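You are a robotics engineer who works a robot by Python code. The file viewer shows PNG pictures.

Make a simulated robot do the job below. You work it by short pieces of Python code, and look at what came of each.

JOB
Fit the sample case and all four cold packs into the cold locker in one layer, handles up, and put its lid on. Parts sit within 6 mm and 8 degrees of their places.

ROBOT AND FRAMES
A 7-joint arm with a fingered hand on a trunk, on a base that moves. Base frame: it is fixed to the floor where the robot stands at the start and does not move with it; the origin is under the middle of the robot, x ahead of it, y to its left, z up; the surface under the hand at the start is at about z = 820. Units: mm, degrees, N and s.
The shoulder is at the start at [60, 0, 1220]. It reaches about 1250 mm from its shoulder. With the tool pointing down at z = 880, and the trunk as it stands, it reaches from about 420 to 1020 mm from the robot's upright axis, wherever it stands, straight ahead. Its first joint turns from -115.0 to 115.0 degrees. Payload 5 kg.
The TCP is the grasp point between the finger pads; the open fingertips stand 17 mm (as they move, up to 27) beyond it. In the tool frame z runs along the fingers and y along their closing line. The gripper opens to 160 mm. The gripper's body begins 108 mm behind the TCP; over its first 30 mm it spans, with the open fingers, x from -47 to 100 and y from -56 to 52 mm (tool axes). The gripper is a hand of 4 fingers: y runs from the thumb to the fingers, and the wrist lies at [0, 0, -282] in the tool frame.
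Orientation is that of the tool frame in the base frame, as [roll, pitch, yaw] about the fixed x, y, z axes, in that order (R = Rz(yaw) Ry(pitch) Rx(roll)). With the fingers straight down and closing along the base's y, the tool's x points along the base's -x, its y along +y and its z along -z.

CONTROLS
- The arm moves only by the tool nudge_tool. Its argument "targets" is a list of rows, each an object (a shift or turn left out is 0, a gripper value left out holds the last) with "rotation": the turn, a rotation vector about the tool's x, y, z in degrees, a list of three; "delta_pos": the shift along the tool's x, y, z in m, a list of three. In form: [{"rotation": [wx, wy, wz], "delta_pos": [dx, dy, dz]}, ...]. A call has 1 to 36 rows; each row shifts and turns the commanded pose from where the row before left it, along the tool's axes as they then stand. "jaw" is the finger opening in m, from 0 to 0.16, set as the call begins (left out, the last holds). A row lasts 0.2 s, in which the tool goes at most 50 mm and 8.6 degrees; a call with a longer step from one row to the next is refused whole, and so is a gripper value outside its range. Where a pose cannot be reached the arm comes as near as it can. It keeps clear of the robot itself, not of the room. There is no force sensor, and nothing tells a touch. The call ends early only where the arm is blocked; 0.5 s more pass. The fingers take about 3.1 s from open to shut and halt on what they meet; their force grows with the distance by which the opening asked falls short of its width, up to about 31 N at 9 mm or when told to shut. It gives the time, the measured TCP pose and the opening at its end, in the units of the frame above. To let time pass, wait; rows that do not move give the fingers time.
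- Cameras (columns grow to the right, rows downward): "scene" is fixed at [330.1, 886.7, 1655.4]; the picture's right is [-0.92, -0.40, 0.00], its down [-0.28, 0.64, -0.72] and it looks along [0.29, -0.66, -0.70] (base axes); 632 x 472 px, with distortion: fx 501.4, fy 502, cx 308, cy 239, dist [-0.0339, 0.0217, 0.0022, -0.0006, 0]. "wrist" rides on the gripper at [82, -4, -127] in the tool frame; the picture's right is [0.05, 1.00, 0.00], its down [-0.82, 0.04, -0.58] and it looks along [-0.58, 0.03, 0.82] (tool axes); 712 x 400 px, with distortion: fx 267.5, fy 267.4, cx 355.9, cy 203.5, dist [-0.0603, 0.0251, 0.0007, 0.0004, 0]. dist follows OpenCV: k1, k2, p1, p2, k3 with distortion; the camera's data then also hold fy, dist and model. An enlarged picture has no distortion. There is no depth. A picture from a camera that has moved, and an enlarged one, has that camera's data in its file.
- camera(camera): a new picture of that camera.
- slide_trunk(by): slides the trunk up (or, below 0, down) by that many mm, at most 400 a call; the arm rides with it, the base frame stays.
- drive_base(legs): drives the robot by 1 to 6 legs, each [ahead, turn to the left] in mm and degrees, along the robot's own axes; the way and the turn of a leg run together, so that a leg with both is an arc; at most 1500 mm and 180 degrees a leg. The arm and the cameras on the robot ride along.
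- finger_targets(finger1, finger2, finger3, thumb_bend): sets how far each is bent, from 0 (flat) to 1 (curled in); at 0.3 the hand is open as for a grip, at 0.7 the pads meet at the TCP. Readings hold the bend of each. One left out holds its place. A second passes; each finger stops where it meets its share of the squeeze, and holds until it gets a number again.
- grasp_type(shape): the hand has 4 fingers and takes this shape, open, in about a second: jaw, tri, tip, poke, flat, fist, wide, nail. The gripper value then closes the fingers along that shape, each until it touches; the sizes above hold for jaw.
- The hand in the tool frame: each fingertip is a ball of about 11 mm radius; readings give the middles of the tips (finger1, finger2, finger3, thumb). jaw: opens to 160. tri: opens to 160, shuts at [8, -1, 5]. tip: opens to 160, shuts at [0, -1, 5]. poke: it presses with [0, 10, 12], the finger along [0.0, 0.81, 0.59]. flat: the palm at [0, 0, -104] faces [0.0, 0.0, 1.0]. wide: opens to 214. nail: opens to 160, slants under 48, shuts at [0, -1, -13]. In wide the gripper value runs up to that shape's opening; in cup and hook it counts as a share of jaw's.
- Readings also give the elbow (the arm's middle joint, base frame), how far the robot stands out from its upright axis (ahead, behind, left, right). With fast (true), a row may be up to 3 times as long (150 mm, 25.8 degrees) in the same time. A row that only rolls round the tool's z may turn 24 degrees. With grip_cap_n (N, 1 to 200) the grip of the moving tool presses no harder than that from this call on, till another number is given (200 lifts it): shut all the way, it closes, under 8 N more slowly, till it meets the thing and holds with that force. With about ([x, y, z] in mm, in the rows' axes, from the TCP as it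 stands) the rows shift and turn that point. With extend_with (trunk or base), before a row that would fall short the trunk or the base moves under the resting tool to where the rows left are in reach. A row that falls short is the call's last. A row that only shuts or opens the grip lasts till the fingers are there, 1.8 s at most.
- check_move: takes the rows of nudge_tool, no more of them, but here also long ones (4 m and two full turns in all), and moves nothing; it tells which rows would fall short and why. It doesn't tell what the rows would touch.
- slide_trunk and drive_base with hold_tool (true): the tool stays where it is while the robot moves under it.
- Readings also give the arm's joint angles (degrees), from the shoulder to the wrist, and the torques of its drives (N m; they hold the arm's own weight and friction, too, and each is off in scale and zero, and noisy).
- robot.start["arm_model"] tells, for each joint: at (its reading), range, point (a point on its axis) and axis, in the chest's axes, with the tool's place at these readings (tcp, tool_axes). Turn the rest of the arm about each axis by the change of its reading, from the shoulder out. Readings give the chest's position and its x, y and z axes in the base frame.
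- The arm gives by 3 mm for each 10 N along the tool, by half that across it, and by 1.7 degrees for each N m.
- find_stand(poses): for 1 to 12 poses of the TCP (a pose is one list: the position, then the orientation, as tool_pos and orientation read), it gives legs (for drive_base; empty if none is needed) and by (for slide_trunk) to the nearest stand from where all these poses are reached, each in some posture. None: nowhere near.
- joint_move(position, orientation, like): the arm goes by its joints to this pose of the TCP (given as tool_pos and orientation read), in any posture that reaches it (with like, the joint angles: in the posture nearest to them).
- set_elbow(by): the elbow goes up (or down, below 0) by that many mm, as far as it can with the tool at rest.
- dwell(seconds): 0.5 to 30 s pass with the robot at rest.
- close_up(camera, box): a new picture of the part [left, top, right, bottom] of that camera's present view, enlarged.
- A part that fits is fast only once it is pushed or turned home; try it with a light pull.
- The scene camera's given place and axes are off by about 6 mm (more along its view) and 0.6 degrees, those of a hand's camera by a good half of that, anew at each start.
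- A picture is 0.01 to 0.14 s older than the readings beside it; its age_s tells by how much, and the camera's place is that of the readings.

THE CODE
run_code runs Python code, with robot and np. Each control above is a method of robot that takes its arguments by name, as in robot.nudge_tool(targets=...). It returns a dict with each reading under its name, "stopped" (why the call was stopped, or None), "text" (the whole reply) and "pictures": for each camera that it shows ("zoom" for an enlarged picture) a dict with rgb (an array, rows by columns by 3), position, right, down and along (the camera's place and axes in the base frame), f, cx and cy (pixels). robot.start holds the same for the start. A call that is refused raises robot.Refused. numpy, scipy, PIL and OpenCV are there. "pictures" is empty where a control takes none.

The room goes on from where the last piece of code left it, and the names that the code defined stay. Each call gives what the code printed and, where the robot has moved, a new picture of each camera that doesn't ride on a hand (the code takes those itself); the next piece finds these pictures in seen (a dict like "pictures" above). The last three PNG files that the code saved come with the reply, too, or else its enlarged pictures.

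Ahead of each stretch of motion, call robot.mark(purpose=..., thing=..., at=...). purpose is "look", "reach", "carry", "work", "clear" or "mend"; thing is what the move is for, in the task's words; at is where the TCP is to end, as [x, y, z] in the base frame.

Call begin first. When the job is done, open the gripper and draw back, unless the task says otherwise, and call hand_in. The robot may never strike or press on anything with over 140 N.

Request:
begin()

```text
The code runs in /workdir/runs/start0.
time: 0.0
tool_pos: [633.9, 99.0, 1133.6]
orientation: [-179.9, 0.0, -180.0]
opening: 160.2
shape: jaw
bend: [0.3, 0.3, 0.3, 0.3]
fingertips: [[29.9, 89.5, 7.0], [0.0, 89.1, 7.0], [-29.6, 90.1, 6.8], [0.2, -92.3, 4.5]]
joint angles: [1.9, 19.6, 14.0, 111.4, -6.1, 49.7, -74.7]
joint torques: [-0.67, -26.67, 2.17, -12.9, 0.08, -0.15, -0.2]
elbow: [266.8, 4.2, 1675.6]
trunk travel left (down, up): [-575.0, 415.0]
robot x, y, heading: [-1.9, 0.0, 0.0]
stands out: [697.0, 310.0, 350.0, 350.0]
chest position: [-0.8, -1.0, 1222.3]
chest axes: [[1.0, 0.0, 0.0], [0.0, 1.0, 0.0], [0.0, 0.0, 1.0]]
at 0 s; pictures: scene
```

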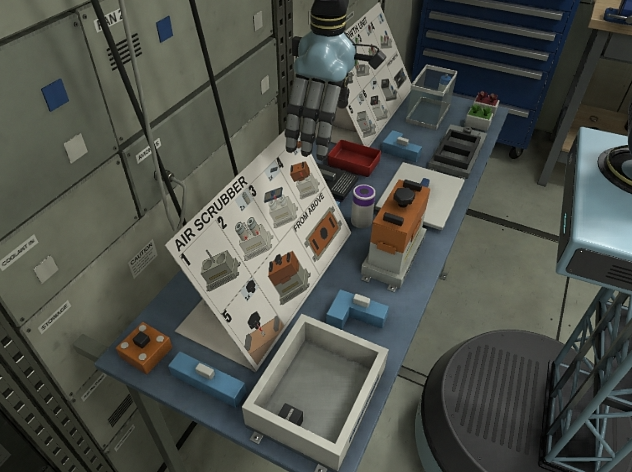

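```python
import numpy as np, cv2
from PIL import Image
print({k:v for k,v in robot.start.items() if k not in ('pictures',)})
s=robot.start['pictures']['scene']
print({k:v for k,v in s.items() if k!='rgb'})
def save(p,name):
    Image.fromarray(p['rgb']).save(name)
r=robot.close_up(camera='scene',box=[90,270,410,472]); z1=r['pictures']['zoom']; save(z1,'z1.png'); print(z1['rgb'].shape)
r=robot.close_up(camera='scene',box=[300,40,530,300]); z2=r['pictures']['zoom']; save(z2,'z2.png')
r=robot.camera(camera='wrist'); w0=r['pictures']['wrist']; save(w0,'w0.png')
print({k:v for k,v in w0.items() if k!='rgb'})
```

```text
{'stopped': None, 'text': 'time: 0.0\ntool_pos: [633.9, 99.0, 1133.6]\norientation: [-179.9, 0.0, -180.0]\nopening: 160.2\nshape: jaw\nbend: [0.3, 0.3, 0.3, 0.3]\nfingertips: [[29.9, 89.5, 7.0], [0.0, 89.1, 7.0], [-29.6, 90.1, 6.8], [0.2, -92.3, 4.5]]\njoint angles: [1.9, 19.6, 14.0, 111.4, -6.1, 49.7, -74.7]\njoint torques: [-0.67, -26.67, 2.17, -12.9, 0.08, -0.15, -0.2]\nelbow: [266.8, 4.2, 1675.6]\ntrunk travel left (down, up): [-575.0, 415.0]\nrobot x, y, heading: [-1.9, 0.0, 0.0]\nstands out: [697.0, 310.0, 350.0, 350.0]\nchest position: [-0.8, -1.0, 1222.3]\nchest axes: [[1.0, 0.0, 0.0], [0.0, 1.0, 0.0], [0.0, 0.0, 1.0]]', 'time': 0.0, 'tool_pos': [633.9, 99.0, 1133.6], 'orientation': [-179.9, 0.0, -180.0], 'opening': 160.2, 'shape': 'jaw', 'bend': [0.3, 0.3, 0.3, 0.3], 'fingertips': [[29.9, 89.5, 7.0], [0.0, 89.1, 7.0], [-29.6, 90.1, 6.8], [0.2, -92.3, 4.5]], 'joint angles': [1.9, 19.6, 14.0, 111.4, -6.1, 49.7, -74.7], 'joint torques': [-0.67, -26.67, 2.17, -12.9, 0.08, -0.15, -0.2], 'elbow': [266.8, 4.2, 1675.6], 'trunk travel left (down, up)': [-575.0, 415.0], 'robot x, y, heading': [-1.9, 0.0, 0.0], 'stands out': [697.0, 310.0, 350.0, 350.0], 'chest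 position': [-0.8, -1.0, 1222.3], 'chest axes': [[1.0, 0.0, 0.0], [0.0, 1.0, 0.0], [0.0, 0.0, 1.0]], 'arm_model': {'at': [1.86, 19.62, 13.98, 111.37, -6.11, 49.71, -74.72], 'range': [[-112.0, 112.0], [-18.0, 155.0], [-147.0, 147.0], [2.0, 147.0], [-164.0, 164.0], [-115.0, 115.0], [-172.0, 172.0]], 'point': [[60.0, 0.0, -103.9], [60.0, 0.0, -3.9], [110.2, -1.6, 137.2], [267.3, 3.7, 452.2], [403.8, 36.2, 389.7], [634.4, 99.2, 187.0], [634.4, 99.2, 117.0]], 'axis': [[0.0, 0.0, -1.0], [0.0325, 0.9995, 0.0], [0.3356, -0.0109, 0.942], [-0.1958, 0.9773, 0.0811], [0.7358, 0.2011, -0.6466], [-0.2636, 0.9646, -0.0001], [0.0, -0.0001, -1.0]], 'slides': [False, False, False, False, False, False, False], 'tcp': [634.4, 99.2, -94.7], 'tool_axes': [[-1.0, 0.0, 0.0], [0.0, 1.0, -0.0001], [0.0, -0.0001, -1.0]]}}
{'position': array([ 330.1,  886.7, 1655.4]), 'right': array([-0.9169, -0.399 ,  0.    ]), 'down': array([-0.2777,  0.6382, -0.718 ]), 'along': array([ 0.2865, -0.6584, -0.6961]), 'f': 501.4, 'cx': 308.0, 'cy': 239.0, 'fy': 502.0, 'dist': array([-0.0339,  0.0217,  0.0022, -0.0006,  0.    ]), 'model': 'radial', 'age_s': 0.123}
(472, 632, 3)
{'position': array([ 552.3,   94.3, 1260.3]), 'right': array([-5.360e-02,  9.986e-01,  4.000e-04]), 'down': array([0.8154, 0.0435, 0.5772]), 'along': array([ 0.5764,  0.0313, -0.8166]), 'f': 267.5, 'cx': 355.9, 'cy': 203.5, 'fy': 267.4, 'dist': array([-0.0603,  0.0251,  0.0007,  0.0004,  0.    ]), 'model': 'radial', 'age_s': 0.129}
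at 0 s; pictures: z1.png, z2.png, w0.png
```

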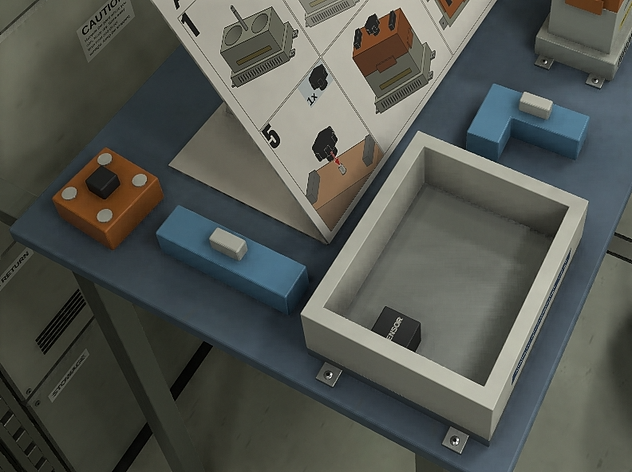

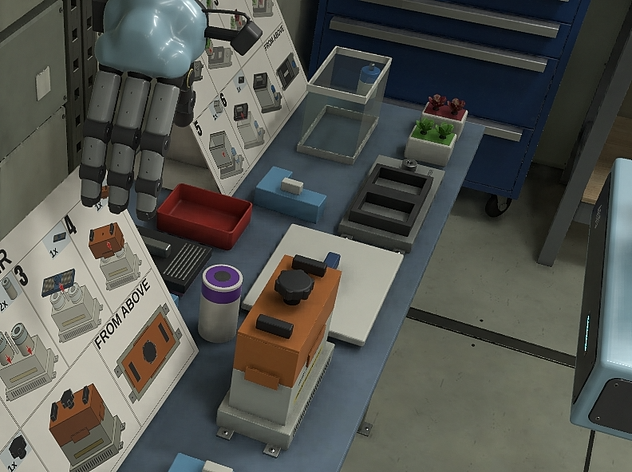

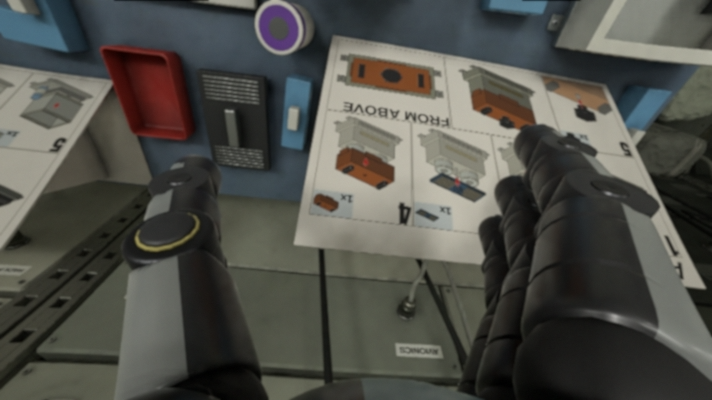

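```python
Z={}
def zoom(name,box,cam='scene',scale=2):
    r=robot.close_up(camera=cam,box=box); p=r['pictures']['zoom']; Z[name]=p
    im=Image.fromarray(p['rgb']); im=im.resize((im.width*scale,im.height*scale),Image.BICUBIC); im.save(name+'.png'); return p
p=zoom('locker',[230,305,410,472]); print({k:v for k,v in p.items() if k!='rgb'}, p['rgb'].shape)
zoom('casebar',[105,310,255,422])
zoom('L1',[305,270,410,348])
```

```text
{'position': array([ 330.1,  886.7, 1655.4]), 'right': array([-0.9169, -0.399 ,  0.    ]), 'down': array([-0.2777,  0.6382, -0.718 ]), 'along': array([ 0.2865, -0.6584, -0.6961]), 'f': 1412.1, 'cx': 281.6, 'cy': -185.8, 'age_s': 0.123} (472, 632, 3)
at 0 s; pictures: locker.png, casebar.png, L1.png
```

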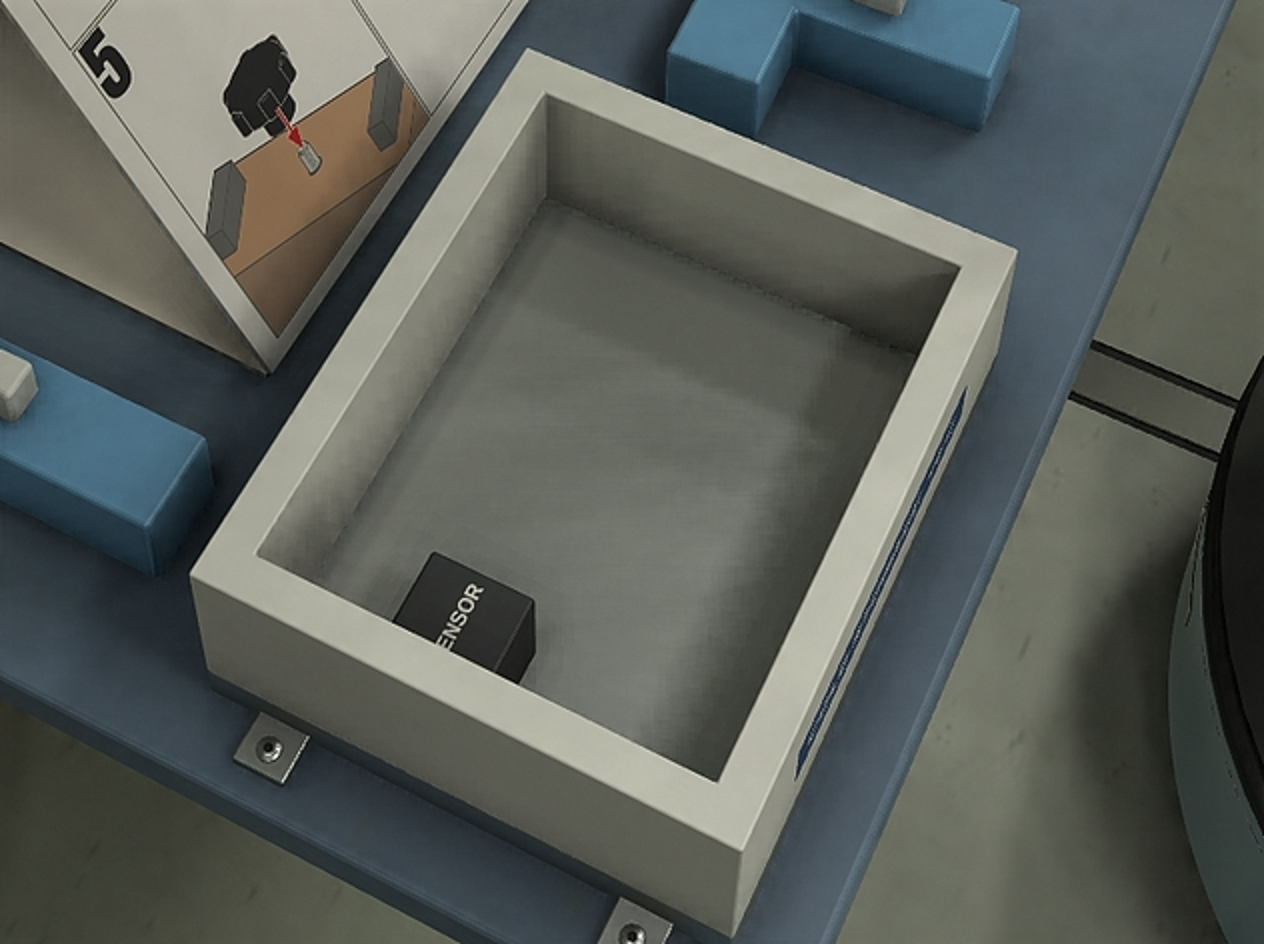

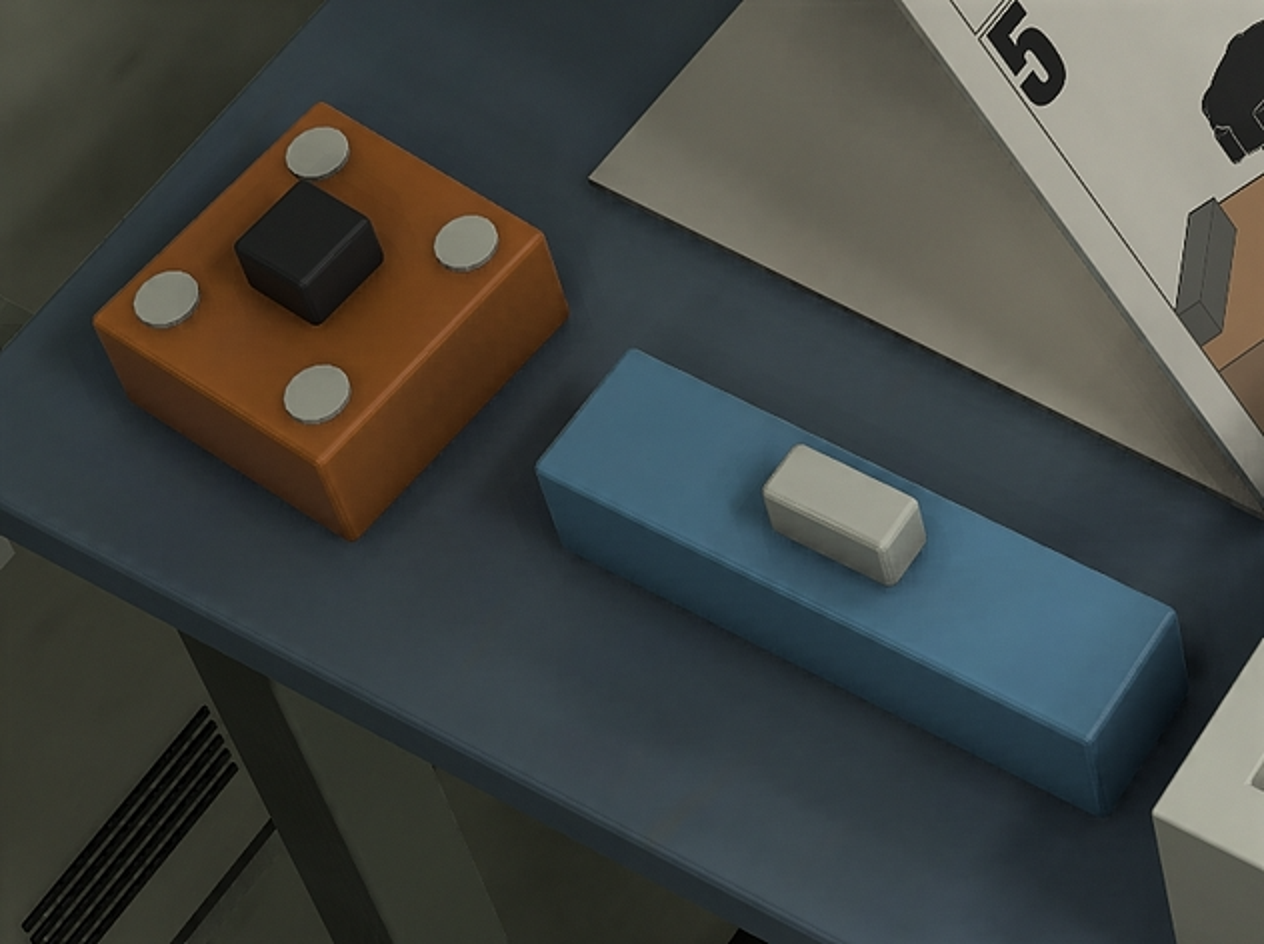

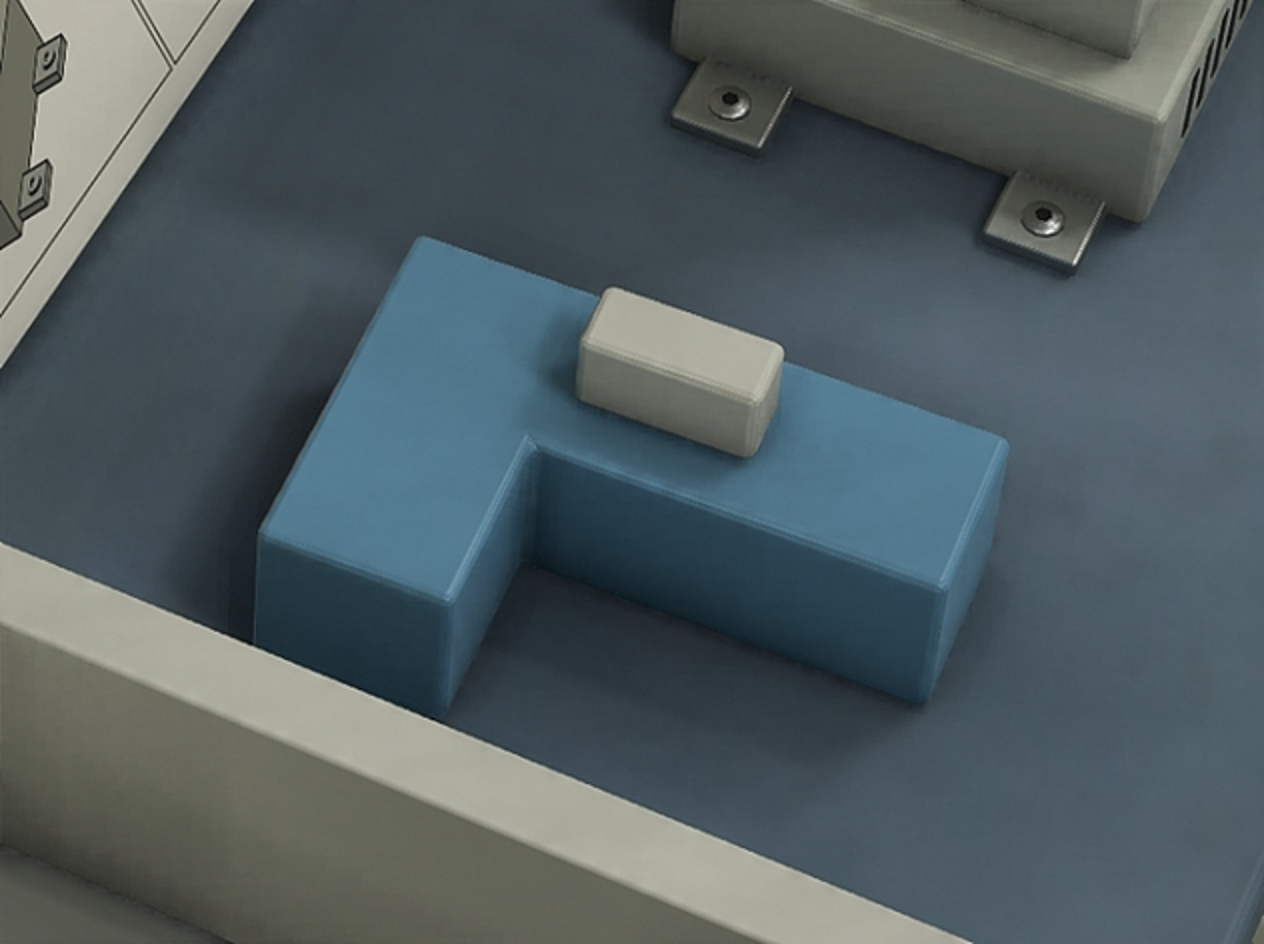

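```python
zoom('L2',[355,110,460,188])
zoom('lid',[365,150,485,240])
zoom('small',[300,150,405,228])
```

```text
at 0 s; pictures: L2.png, lid.png, small.png
```

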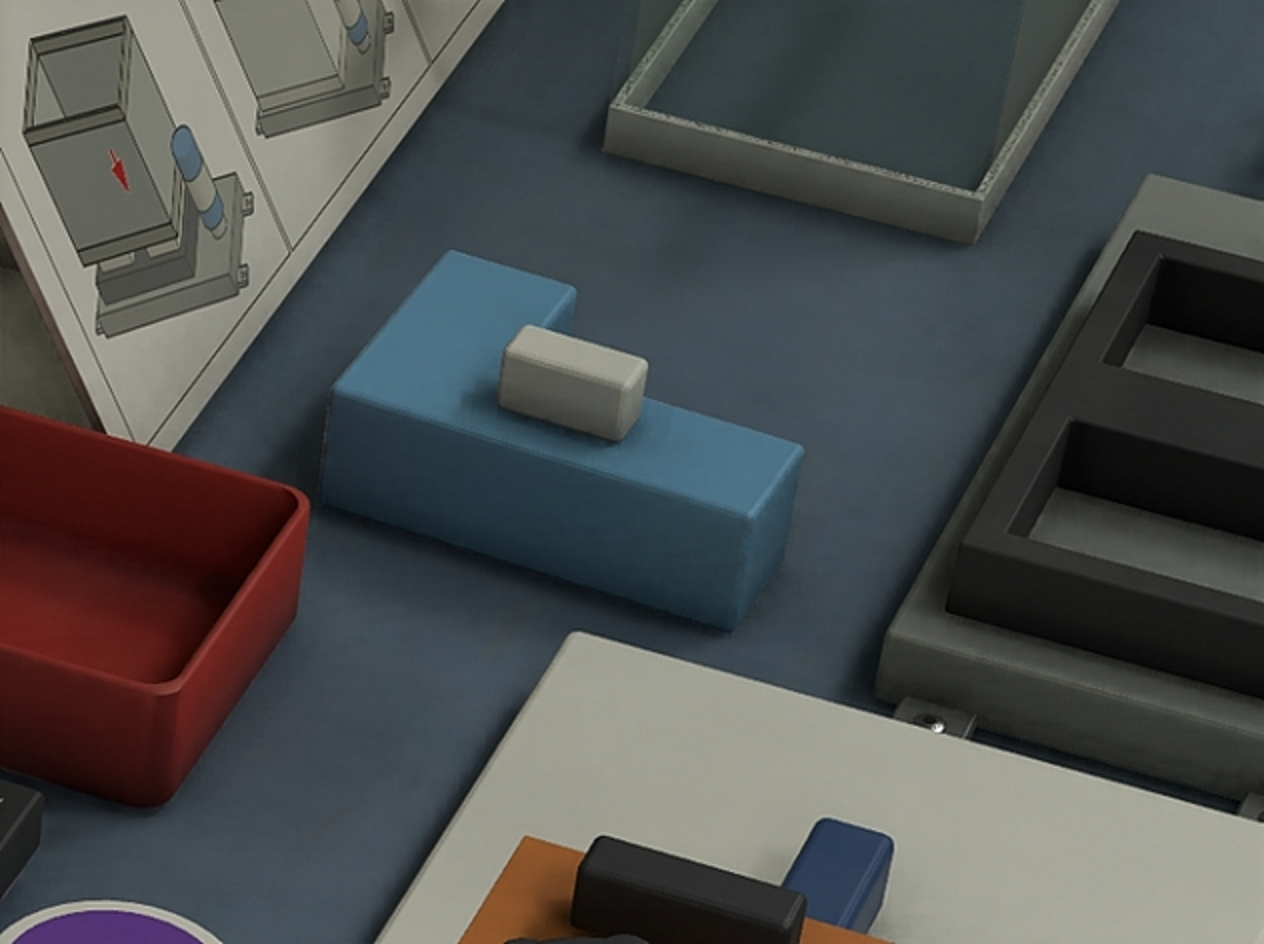

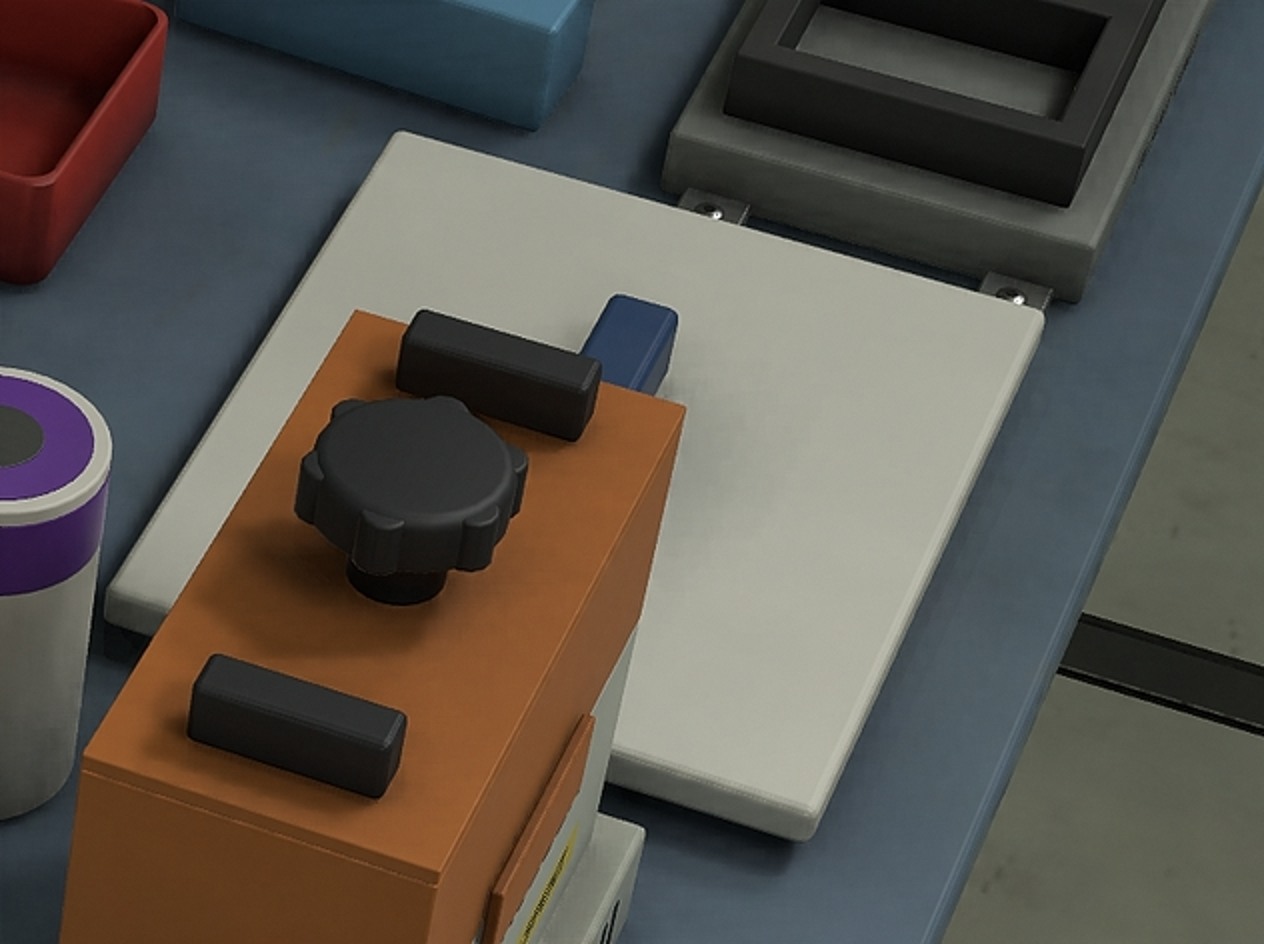

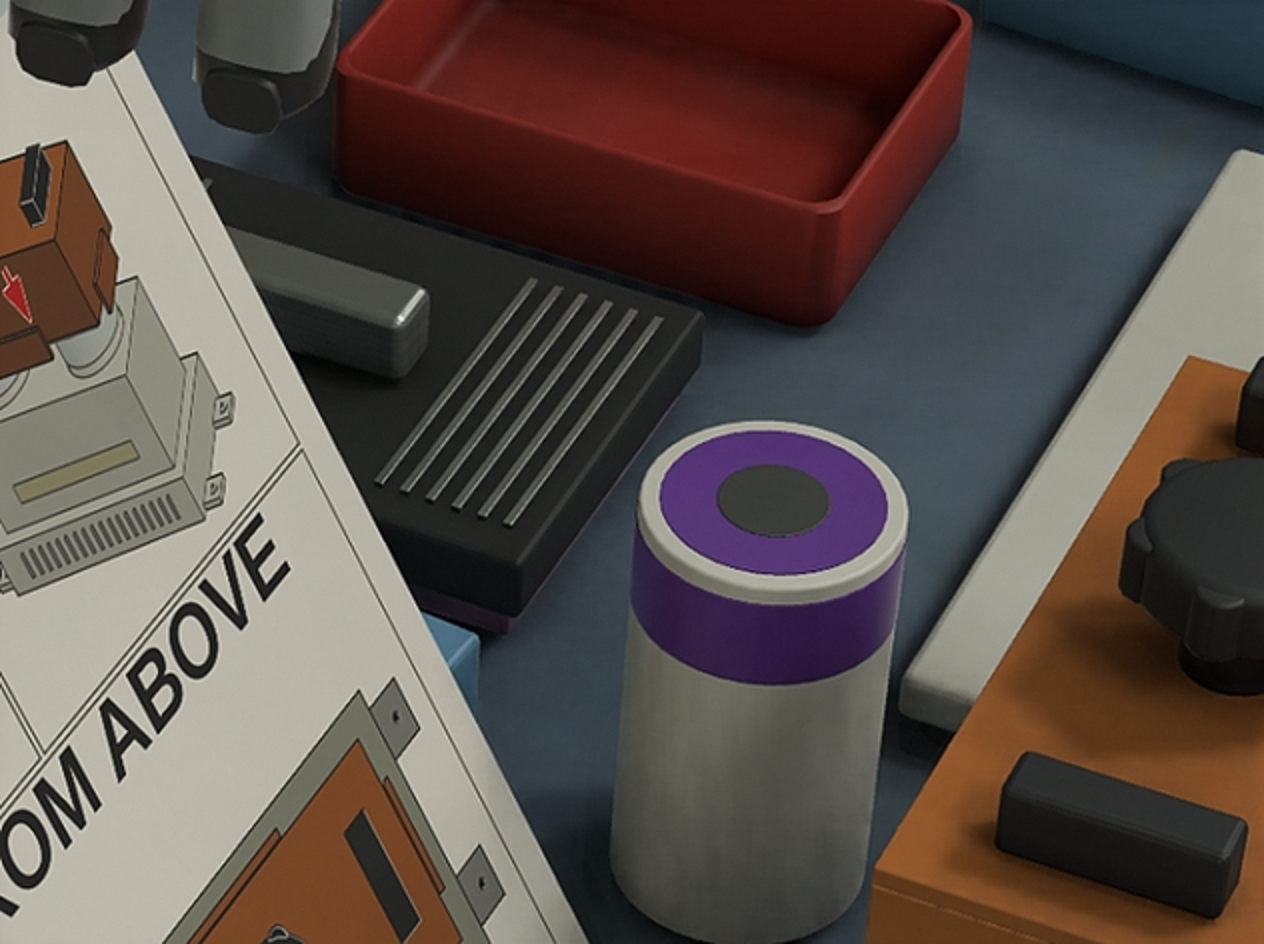

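```python
p=zoom('wsmall',[220,20,380,170],cam='wrist'); print({k:v for k,v in p.items() if k!='rgb'}, p['rgb'].shape)
zoom('wright',[470,0,712,136],cam='wrist')
zoom('wleft',[0,0,242,136],cam='wrist')
```

```text
{'position': array([ 552.3,   94.3, 1260.3]), 'right': array([-5.360e-02,  9.986e-01,  4.000e-04]), 'down': array([0.8154, 0.0435, 0.5772]), 'along': array([ 0.5764,  0.0313, -0.8166]), 'f': 680.0, 'cx': 503.4, 'cy': 483.0, 'age_s': 0.129} (398, 712, 3)
at 0 s; pictures: wsmall.png, wright.png, wleft.png
```

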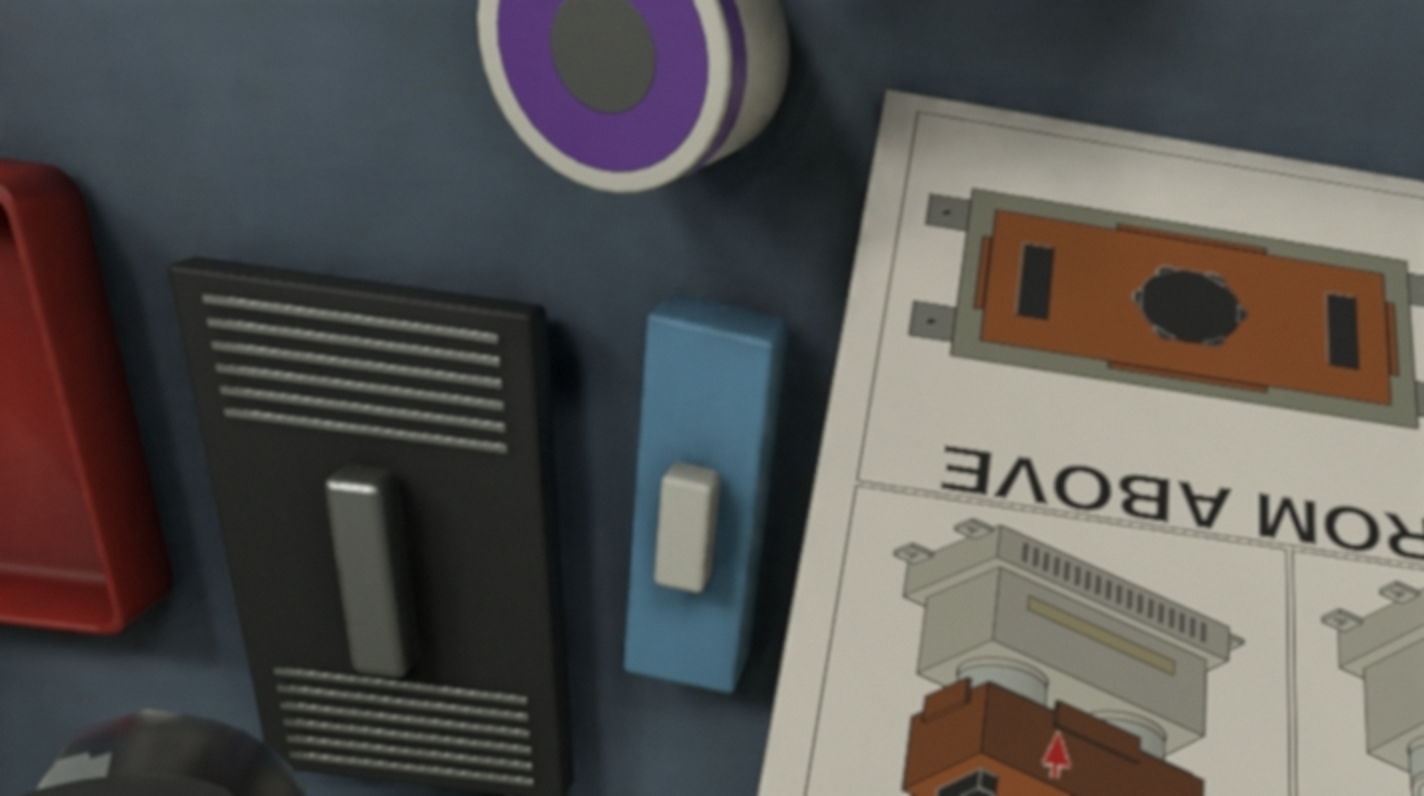

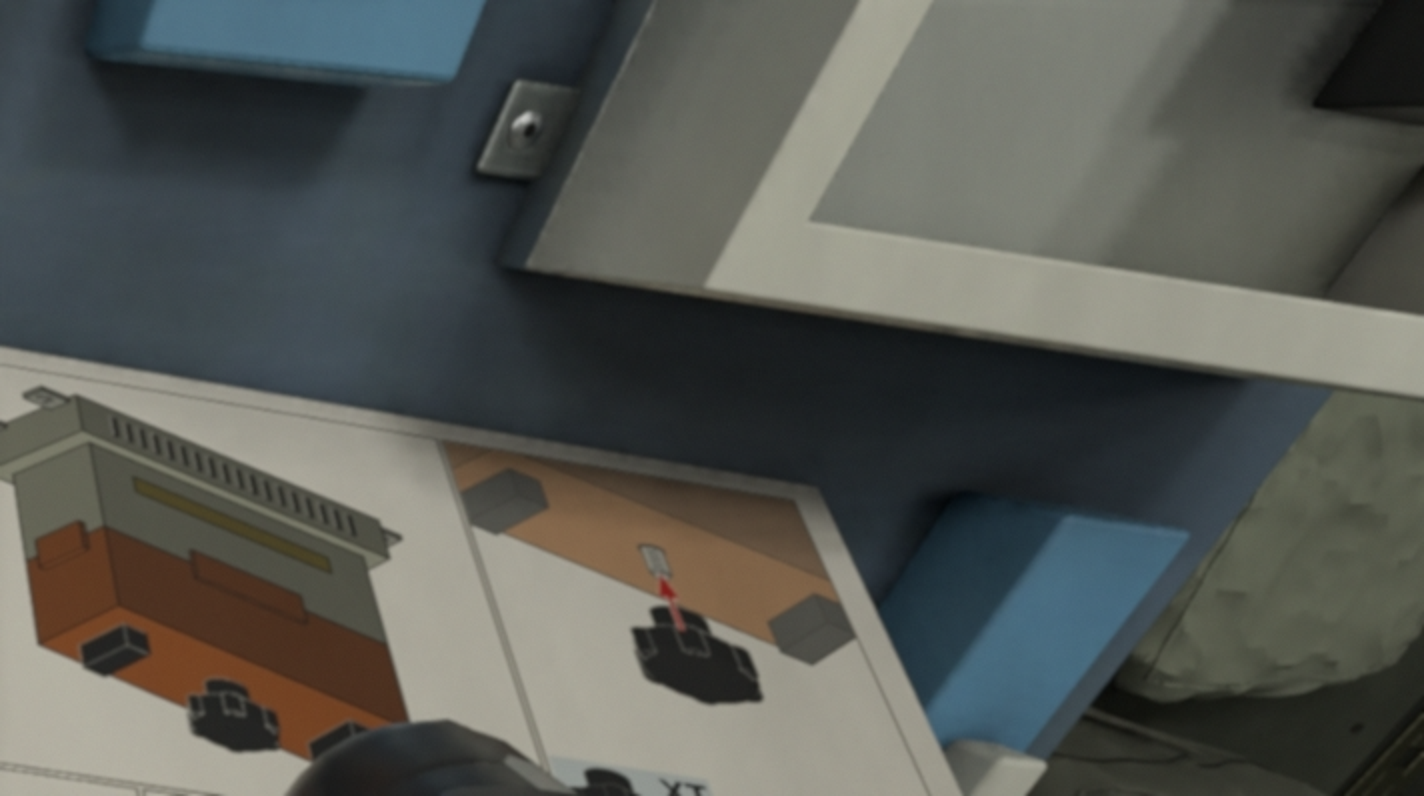

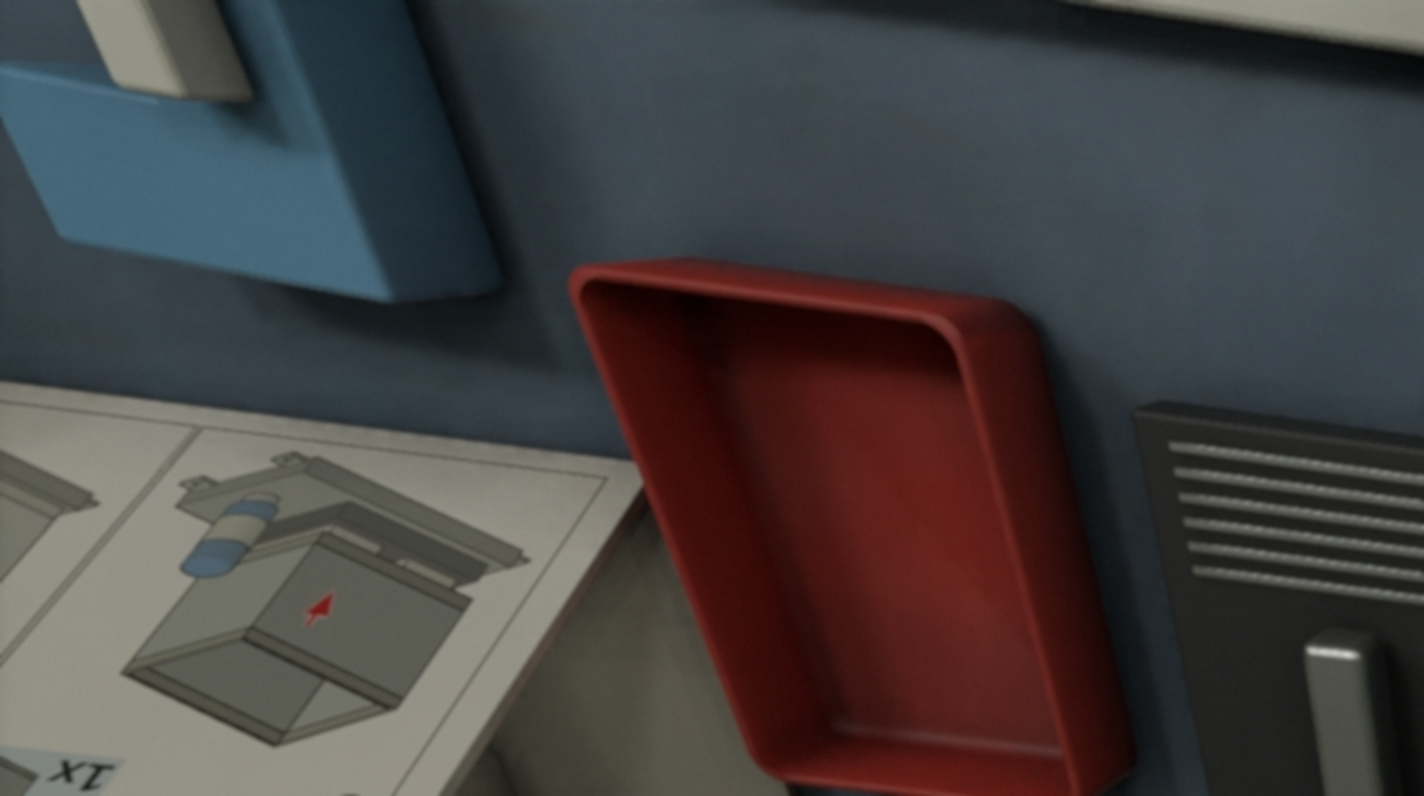

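```python
def ray(p,u,v,scale=1):
    u=(u+0.5)/scale-0.5; v=(v+0.5)/scale-0.5
    fy=p.get('fy',p['f'])
    if 'dist' in p and p['dist'] is not None:
        K=np.array([[p['f'],0,p['cx']],[0,fy,p['cy']],[0,0,1]])
        q=cv2.undistortPoints(np.array([[[u,v]]],float),K,np.array(p['dist'],float))[0,0]
        x,y=q
    else:
        x=(u-p['cx'])/p['f']; y=(v-p['cy'])/fy
    d=x*np.array(p['right'])+y*np.array(p['down'])+np.array(p['along'])
    return np.array(p['position'],float), d/np.linalg.norm(d)
def onz(p,u,v,z,scale=2):
    o,d=ray(p,u,v,scale); t=(z-o[2])/d[2]; return o+t*d
def proj(p,X,scale=1):
    X=np.atleast_2d(X).astype(float)-np.array(p['position'])
    x=X@p['right']/(X@p['along']); y=X@p['down']/(X@p['along'])
    if 'dist' in p and p['dist'] is not None:
        k1,k2,p1,p2,k3=p['dist']; r2=x*x+y*y; g=1+k1*r2+k2*r2*r2+k3*r2**3
        x,y=x*g+2*p1*x*y+p2*(r2+2*x*x), y*g+p1*(r2+2*y*y)+2*p2*x*y
    u=x*p['f']+p['cx']; v=y*p.get('fy',p['f'])+p['cy']
    return np.stack([(u+0.5)*scale-0.5,(v+0.5)*scale-0.5],1)
def height(p,top,bot,zb=820,scale=2):
    B=onz(p,*bot,zb,scale); o,d=ray(p,*top,scale)
    t=((B-o)[:2]@d[:2])/(d[:2]@d[:2]); T=o+t*d
    return T,B
np.set_printoptions(precision=1,suppress=True)
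print('case',height(Z['casebar'],(322,462),(353,542)))
print('bar',height(Z['casebar'],(1090,742),(1102,818)))
print('L1',height(Z['L1'],(942,590),(926,707)))
print('L2',height(Z['L2'],(752,516),(733,632)))
print('locker',height(Z['locker'],(742,850),(733,938)), height(Z['locker'],(190,574),(213,690)))
def poly(p,pts,z,scale=2):
    P=np.array([onz(p,*q,z,scale) for q in pts])
    for i in range(len(P)):
        e=P[(i+1)%len(P)]-P[i]; print('  ',P[i],'len %.1f ang %.1f'%(np.linalg.norm(e),np.degrees(np.arctan2(e[1],e[0]))))
    print('   mean',P.mean(0))
    return P
```

```text
case (array([806.2, 551.2, 852.5]), array([806.5, 551.6, 820. ]))
bar (array([619.7, 542. , 852.1]), array([620.3, 542.4, 820. ]))
L1 (array([433.7, 275.2, 852.2]), array([433. , 275.1, 820. ]))
L2 (array([ 517.2, -315.2,  852.9]), array([ 516.7, -315.3,  820. ]))
locker (array([413.7, 572.9, 880.6]), array([413.6, 572.9, 820. ])) (array([586.4, 567.7, 893.4]), array([586.1, 567.5, 820. ]))
at 0 s; pictures: none, as the robot has not moved
```

```python
zt=853
print('case');poly(Z['casebar'],[(322,100),(546,234),(322,463),(92,321)],zt)
print('case knob',height(Z['casebar'],(305,283),(316,326),zb=zt));poly(Z['casebar'],[(303,178),(373,219),(305,286),(233,245)],zt+18)
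print('bar');poly(Z['casebar'],[(634,347),(1177,611),(1091,743),(535,470)],zt)
print('bar handle',height(Z['casebar'],(886,546),(892,588),zb=zt));poly(Z['casebar'],[(800,442),(921,499),(886,547),(761,488)],zt+18)
print('L1');poly(Z['L1'],[(420,235),(1010,440),(943,591),(533,441),(451,602),(258,531)],zt)
print('L1 handle',height(Z['L1'],(757,400),(752,461),zb=zt));poly(Z['L1'],[(607,284),(787,345),(759,402),(578,343)],zt+18)
print('L2');poly(Z['L2'],[(450,249),(578,287),(805,447),(752,517),(331,390)],zt)
print('L2 handle',height(Z['L2'],(626,386),(622,442),zb=zt));poly(Z['L2'],[(524,322),(650,358),(627,387),(500,351)],zt+18)
print('small');poly(Z['wsmall'],[(649,314),(774,342),(733,693),(624,670)],zt)
print('small handle');poly(Z['wsmall'],[(663,474),(714,483),(702,594),(653,585)],zt+18)
for z in (885,890,895):
  print('locker outer',z);poly(Z['locker'],[(527,47),(1018,251),(742,850),(190,574)],z)
  print('locker inner');poly(Z['locker'],[(547,94),(960,267),(719,781),(257,554)],z)
```

```text
case
   [865.7 471.6 853. ] len 70.9 ang 171.5
   [795.6 482.1 853. ] len 70.2 ang 81.7
   [805.7 551.6 853. ] len 70.4 ang -7.6
   [875.5 542.3 853. ] len 71.4 ang -97.9
   mean [835.6 511.9 853. ]
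case knob (array([827.8, 522.3, 868.9]), array([828.6, 523.3, 853. ]))
   [844.3 500.4 871. ] len 21.4 ang 172.4
   [823.  503.3 871. ] len 20.9 ang 81.8
   [826.  523.9 871. ] len 21.5 ang -6.6
   [847.4 521.5 871. ] len 21.3 ang -98.5
   mean [835.2 512.3 871. ]
bar
   [760.1 499.5 853. ] len 143.0 ang 176.3
   [617.4 508.7 853. ] len 33.8 ang 87.1
   [619.1 542.5 853. ] len 143.2 ang -3.2
   [762.1 534.5 853. ] len 35.1 ang -93.3
   mean [689.6 521.3 853. ]
bar handle (array([675. , 527.5, 869.3]), array([675.6, 528.1, 853. ]))
   [704.3 514.  871. ] len 31.0 ang 177.0
   [673.3 515.6 871. ] len 12.8 ang 86.5
   [674.1 528.4 871. ] len 31.8 ang -2.7
   [705.9 526.9 871. ] len 13.0 ang -96.8
   mean [689.4 521.2 871. ]
L1
   [539.4 238.9 853. ] len 107.0 ang 178.7
   [432.4 241.3 853. ] len 34.6 ang 88.5
   [433.4 275.9 853. ] len 72.6 ang -1.9
   [505.9 273.5 853. ] len 36.7 ang 88.7
   [506.8 310.3 853. ] len 34.5 ang -1.4
   [541.3 309.5 853. ] len 70.5 ang -91.5
   mean [493.2 274.9 853. ]
L1 handle (array([471.3, 263. , 869.1]), array([470.8, 262.9, 853. ]))
   [502. 251. 871.] len 32.0 ang 179.2
   [470.1 251.4 871. ] len 13.3 ang 88.2
   [470.5 264.7 871. ] len 31.7 ang 0.3
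   [502.2 264.9 871. ] len 13.9 ang -90.6
   mean [486.2 258.  871. ]
L2
   [ 615.5 -398.9  853. ] len 34.2 ang 173.0
   [ 581.6 -394.8  853. ] len 82.9 ang 146.0
   [ 512.9 -348.3  853. ] len 33.9 ang 82.9
   [ 517.  -314.7  853. ] len 107.4 ang -6.4
   [ 623.7 -326.7  853. ] len 72.7 ang -96.5
   mean [ 570.1 -356.7  853. ]
L2 handle (array([ 554.6, -332.8,  868.5]), array([ 553.4, -333. ,  853. ]))
   [ 583.6 -345.9  871. ] len 31.9 ang 174.3
   [ 551.8 -342.8  871. ] len 14.3 ang 83.2
   [ 553.5 -328.5  871. ] len 31.9 ang -5.3
   [ 585.3 -331.5  871. ] len 14.6 ang -96.8
   mean [ 568.6 -337.2  871. ]
small
   [626.5   0.2 853. ] len 34.3 ang 81.1
   [631.8  34.1 853. ] len 106.8 ang -9.6
   [737.1  16.2 853. ] len 34.6 ang -100.0
   [731.1 -17.9 853. ] len 106.1 ang 170.2
   mean [681.6   8.1 853. ]
small handle
   [664.1   4.3 871. ] len 14.1 ang 83.1
   [665.9  18.3 871. ] len 32.8 ang -10.1
   [698.1  12.5 871. ] len 14.2 ang -97.9
   [696.2  -1.6 871. ] len 32.5 ang 169.7
   mean [681.1   8.4 871. ]
locker outer 885
   [577.1 350.2 885. ] len 177.2 ang 176.3
   [400.3 361.8 885. ] len 213.2 ang 86.5
   [413.2 574.7 885. ] len 176.3 ang -3.4
   [589.2 564.2 885. ] len 214.2 ang -93.2
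   mean [494.9 462.7 885. ]
locker inner
   [563.  365.5 885. ] len 147.9 ang 176.3
   [415.5 374.9 885. ] len 184.9 ang 86.8
   [425.8 559.5 885. ] len 148.7 ang -3.4
   [574.2 550.8 885. ] len 185.7 ang -93.5
   mean [494.6 462.7 885. ]
locker outer 890
   [575.5 353.7 890. ] len 176.1 ang 176.3
   [399.8 365.2 890. ] len 211.9 ang 86.5
   [412.6 576.7 890. ] len 175.2 ang -3.4
   [587.5 566.2 890. ] len 212.9 ang -93.2
   mean [493.9 465.5 890. ]
locker inner
   [561.5 368.9 890. ] len 146.9 ang 176.3
   [414.9 378.2 890. ] len 183.7 ang 86.8
   [425.1 561.7 890. ] len 147.8 ang -3.4
   [572.6 553.  890. ] len 184.5 ang -93.5
   mean [493.5 465.4 890. ]
locker outer 895
   [573.9 357.2 895. ] len 174.9 ang 176.3
   [399.4 368.6 895. ] len 210.5 ang 86.5
   [412.1 578.7 895. ] len 174.0 ang -3.4
   [585.8 568.3 895. ] len 211.5 ang -93.2
   mean [492.8 468.2 895. ]
locker inner
   [560.  372.3 895. ] len 145.9 ang 176.3
   [414.3 381.6 895. ] len 182.5 ang 86.8
   [424.5 563.8 895. ] len 146.8 ang -3.4
   [571.1 555.2 895. ] len 183.3 ang -93.5
   mean [492.5 468.2 895. ]
at 0 s; pictures: none, as the robot has not moved
```

```python
def tri(obs):
    A=np.zeros((3,3));b=np.zeros(3);R_=[]
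    for p,u,v,sc in obs:
        o,d=ray(p,u,v,sc); M=np.eye(3)-np.outer(d,d); A+=M; b+=M@o; R_.append((o,M))
    X=np.linalg.solve(A,b); return X,[round(float(np.linalg.norm(M@(X-o))),1) for o,M in R_]
print('locker outer corner',tri([(Z['locker'],527,47,2),(Z['wright'],706,287,2)]))
print('locker inner corner',tri([(Z['locker'],547,94,2),(Z['wright'],809,220,2)]))
print('locker floor corner', height(Z['locker'],(548,198),(547,94),zb=890))
print('bar corner',tri([(Z['casebar'],1091,743,2),(Z['wright'],1189,533,2)]),tri([(Z['casebar'],1177,611,2),(Z['wright'],1066,514,2)]))
print('L1 corner',tri([(Z['L1'],258,531,2),(Z['wright'],452,80,2)]),tri([(Z['L1'],420,235,2),(Z['wright'],138,50,2)]))
print('L2 corner',tri([(Z['L2'],331,390,2),(Z['wleft'],388,302,2)]),tri([(Z['L2'],450,249,2),(Z['wleft'],62,238,2)]))
print('poster near bottom',tri([(Z['locker'],272,368,2),(Z['wright'],820,487,2)]))
print('poster far bottom',tri([(s,351,233,1),(w0,333,36,1)]))
print('poster near top',tri([(s,165,243,1),(w0,706,289,1)]))
print('poster far top',tri([(s,283,133,1),(w0,294,244,1)]))
print('can top',tri([(Z['small'],773,500,2),(Z['wsmall'],603,45,2)]))
for z in (850,860,870):
    print('sensor',z,[onz(Z['locker'],*q,z) for q in [(435,551),(535,598),(500,672),(395,622)]])
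print('sensor',tri([(Z['locker'],435,551,2),(Z['wright'],1424,108,2)]),tri([(Z['locker'],435,551,2),(Z['wright'],1316,104,2)]))
for z in (835,840,845):
    print('lid',z);poly(Z['lid'],[(398,129),(1047,311),(817,812),(103,591)],z)
print('lid handle'); 
for z in (855,865): print([onz(Z['lid'],*q,z) for q in [(615,293),(680,308),(640,388),(583,352)]])
print('scrubber',height(Z['lid'],(817,812),(808,843),zb=828))
for z in (950,970,990): print('scrubber top',z);poly(Z['lid'],[(357,310),(686,406),(440,873),(84,755)],z)
```

```text
locker outer corner (array([567.1, 366.6, 908.7]), [2.4, 2.4])
locker inner corner (array([554.3, 380.9, 908. ]), [1.7, 1.7])
locker floor corner (array([561.4, 368.8, 830.1]), array([561.5, 368.9, 890. ]))
bar corner (array([612.4, 548.3, 866.7]), [1.6, 1.6]) (array([610.3, 515.1, 866.6]), [2.1, 2.1])
L1 corner (array([534.6, 321.4, 870.1]), [2.1, 2.1]) (array([533. , 253. , 870.9]), [1.8, 1.8])
L2 corner (array([ 601. , -239.2,  911.6]), [1.6, 1.6]) (array([ 590.1, -283.2,  925.1]), [0.2, 0.2])
poster near bottom (array([611.3, 472.7, 842.4]), [2.4, 2.4])
poster far bottom (array([575. ,  65.9, 850.1]), [2.5, 2.5])
poster near top (array([ 759.6,  460. , 1096.8]), [4.3, 4.3])
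poster far top (array([ 756.7,   38.7, 1056.2]), [3.5, 3.5])
can top (array([565.6,  17.6, 942.6]), [3.0, 3.0])
sensor 850 [array([535.8, 512.9, 850. ]), array([501.5, 514.7, 850. ]), array([501.5, 540.1, 850. ]), array([536.9, 538.5, 850. ])]
sensor 860 [array([533.2, 517.6, 860. ]), array([499.3, 519.3, 860. ]), array([499.4, 544.4, 860. ]), array([534.4, 542.8, 860. ])]
sensor 870 [array([530.7, 522.2, 870. ]), array([497.2, 523.9, 870. ]), array([497.3, 548.7, 870. ]), array([531.8, 547.1, 870. ])]
sensor (array([527.9, 524.4, 875.2]), [1.4, 1.4]) (array([529.5, 517.4, 860.6]), [3.5, 3.5])
lid 835
   [ 547.9 -279.8  835. ] len 175.3 ang 176.4
   [ 373.  -268.7  835. ] len 212.5 ang 86.7
   [385.2 -56.6 835. ] len 176.0 ang -3.0
   [561.  -65.9 835. ] len 214.3 ang -93.5
   mean [ 466.8 -167.7  835. ]
lid 840
   [ 546.6 -272.6  840. ] len 174.2 ang 176.4
   [ 372.7 -261.7  840. ] len 211.2 ang 86.7
   [384.9 -50.8 840. ] len 174.9 ang -3.0
   [559.6 -60.1 840. ] len 213.0 ang -93.5
   mean [ 466.  -161.3  840. ]
lid 845
   [ 545.3 -265.5  845. ] len 173.1 ang 176.4
   [ 372.5 -254.6  845. ] len 209.9 ang 86.7
   [384.6 -45.1 845. ] len 173.9 ang -3.0
   [558.2 -54.3 845. ] len 211.6 ang -93.5
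   mean [ 465.1 -154.9  845. ]
lid handle
[array([ 473.2, -204.6,  855. ]), array([ 456.7, -205. ,  855. ]), array([ 458. , -169.2,  855. ]), array([ 474.5, -177.7,  855. ])]
[array([ 471.4, -191. ,  865. ]), array([ 455.1, -191.4,  865. ]), array([ 456.4, -156. ,  865. ]), array([ 472.7, -164.4,  865. ])]
scrubber (array([385. , -53.3, 837.9]), array([385.3, -53.3, 828. ]))
scrubber top 950
   [507.  -46.2 950. ] len 74.9 ang 176.5
   [432.2 -41.6 950. ] len 164.6 ang 86.8
   [441.4 122.7 950. ] len 75.0 ang -3.8
   [516.3 117.7 950. ] len 164.2 ang -93.3
   mean [474.2  38.1 950. ]
scrubber top 970
   [501.9 -19.8 970. ] len 72.8 ang 176.5
   [429.3 -15.3 970. ] len 160.0 ang 86.8
   [438.3 144.4 970. ] len 72.9 ang -3.8
   [511.  139.5 970. ] len 159.5 ang -93.3
   mean [470.1  62.2 970. ]
scrubber top 990
   [496.9   6.7 990. ] len 70.7 ang 176.5
   [426.4  11.  990. ] len 155.3 ang 86.8
   [435.1 166.  990. ] len 70.8 ang -3.8
   [505.8 161.3 990. ] len 154.9 ang -93.3
   mean [466.   86.2 990. ]
at 0 s; pictures: none, as the robot has not moved
```

```python
shapes={'O':[(0,0),(1,0),(0,1),(1,1)],'I':[(0,0),(1,0),(2,0),(3,0)],'s':[(0,0),(1,0),(2,0)],
        'A':[(0,0),(1,0),(2,0),(2,1)],'B':[(0,0),(1,0),(2,0),(2,-1)]}
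def rots(c):
    out=[];seen_=set()
    for k in range(4):
        m=np.array(c); 
        for _ in range(k): m=np.stack([-m[:,1],m[:,0]],1)
        m=m-m.min(0); key=frozenset(map(tuple,m))
        if key not in seen_: seen_.add(key); out.append((k*90,[tuple(x) for x in m]))
    return out
sols=[]
def solve(grid,left,pl):
    if not left: sols.append((dict(grid),dict(pl))); return
    n=left[0]
    for a,c in rots(shapes[n]):
        for i in range(4):
            for j in range(5):
                cs=[(x+i,y+j) for x,y in c]
                if all(0<=x<4 and 0<=y<5 and (x,y) not in grid for x,y in cs):
                    g=dict(grid); g.update({q:n for q in cs}); solve(g,left[1:],{**pl,n:(a,cs)})
solve({(2,4):'#'},list(shapes),{})
for g,pl in sols:
    print({k:v[0] for k,v in pl.items()})
    for i in range(3,-1,-1): print('   ',' '.join(g[(i,j)] for j in range(4,-1,-1)))
```

```text
{'O': 0, 'I': 90, 's': 0, 'A': 180, 'B': 90}
    I I I I s
    # O O A s
    B O O A s
    B B B A A
at 0 s; pictures: none, as the robot has not moved
```

```python
robot.mark(purpose='reach',thing='short cold pack',at=[681,8,870])
r=robot.grasp_type(shape='tip'); print(r['text'])
zoom('hand0',[240,0,420,170])
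r=robot.camera(camera='wrist'); w1=r['pictures']['wrist']; Image.fromarray(w1['rgb']).resize((1424,800),Image.BICUBIC).save('w1.png')
```

```text
time: 0.9
tool_pos: [634.2, 98.4, 1136.3]
orientation: [-179.9, 0.0, -180.0]
opening: 160.2
shape: tip
bend: [0.01, 0.3, 0.01, 0.25]
fingertips: [[30.4, 123.5, -13.8], [0.0, 89.1, 7.0], [-29.9, 123.9, -14.0], [0.3, -93.1, 3.3]]
joint angles: [1.9, 19.4, 14.0, 111.2, -6.0, 50.0, -74.8]
joint torques: [-0.41, -26.7, 2.22, -12.77, 0.15, -0.23, -0.22]
elbow: [267.1, 3.3, 1675.8]
trunk travel left (down, up): [-575.0, 415.0]
robot x, y, heading: [-1.9, 0.0, 0.0]
stands out: [697.0, 310.0, 350.0, 350.0]
chest position: [-0.8, -1.0, 1222.3]
chest axes: [[1.0, 0.0, 0.0], [0.0, 1.0, 0.0], [0.0, 0.0, 1.0]]
at 1 s; pictures: scene, hand0.png, w1.png
```

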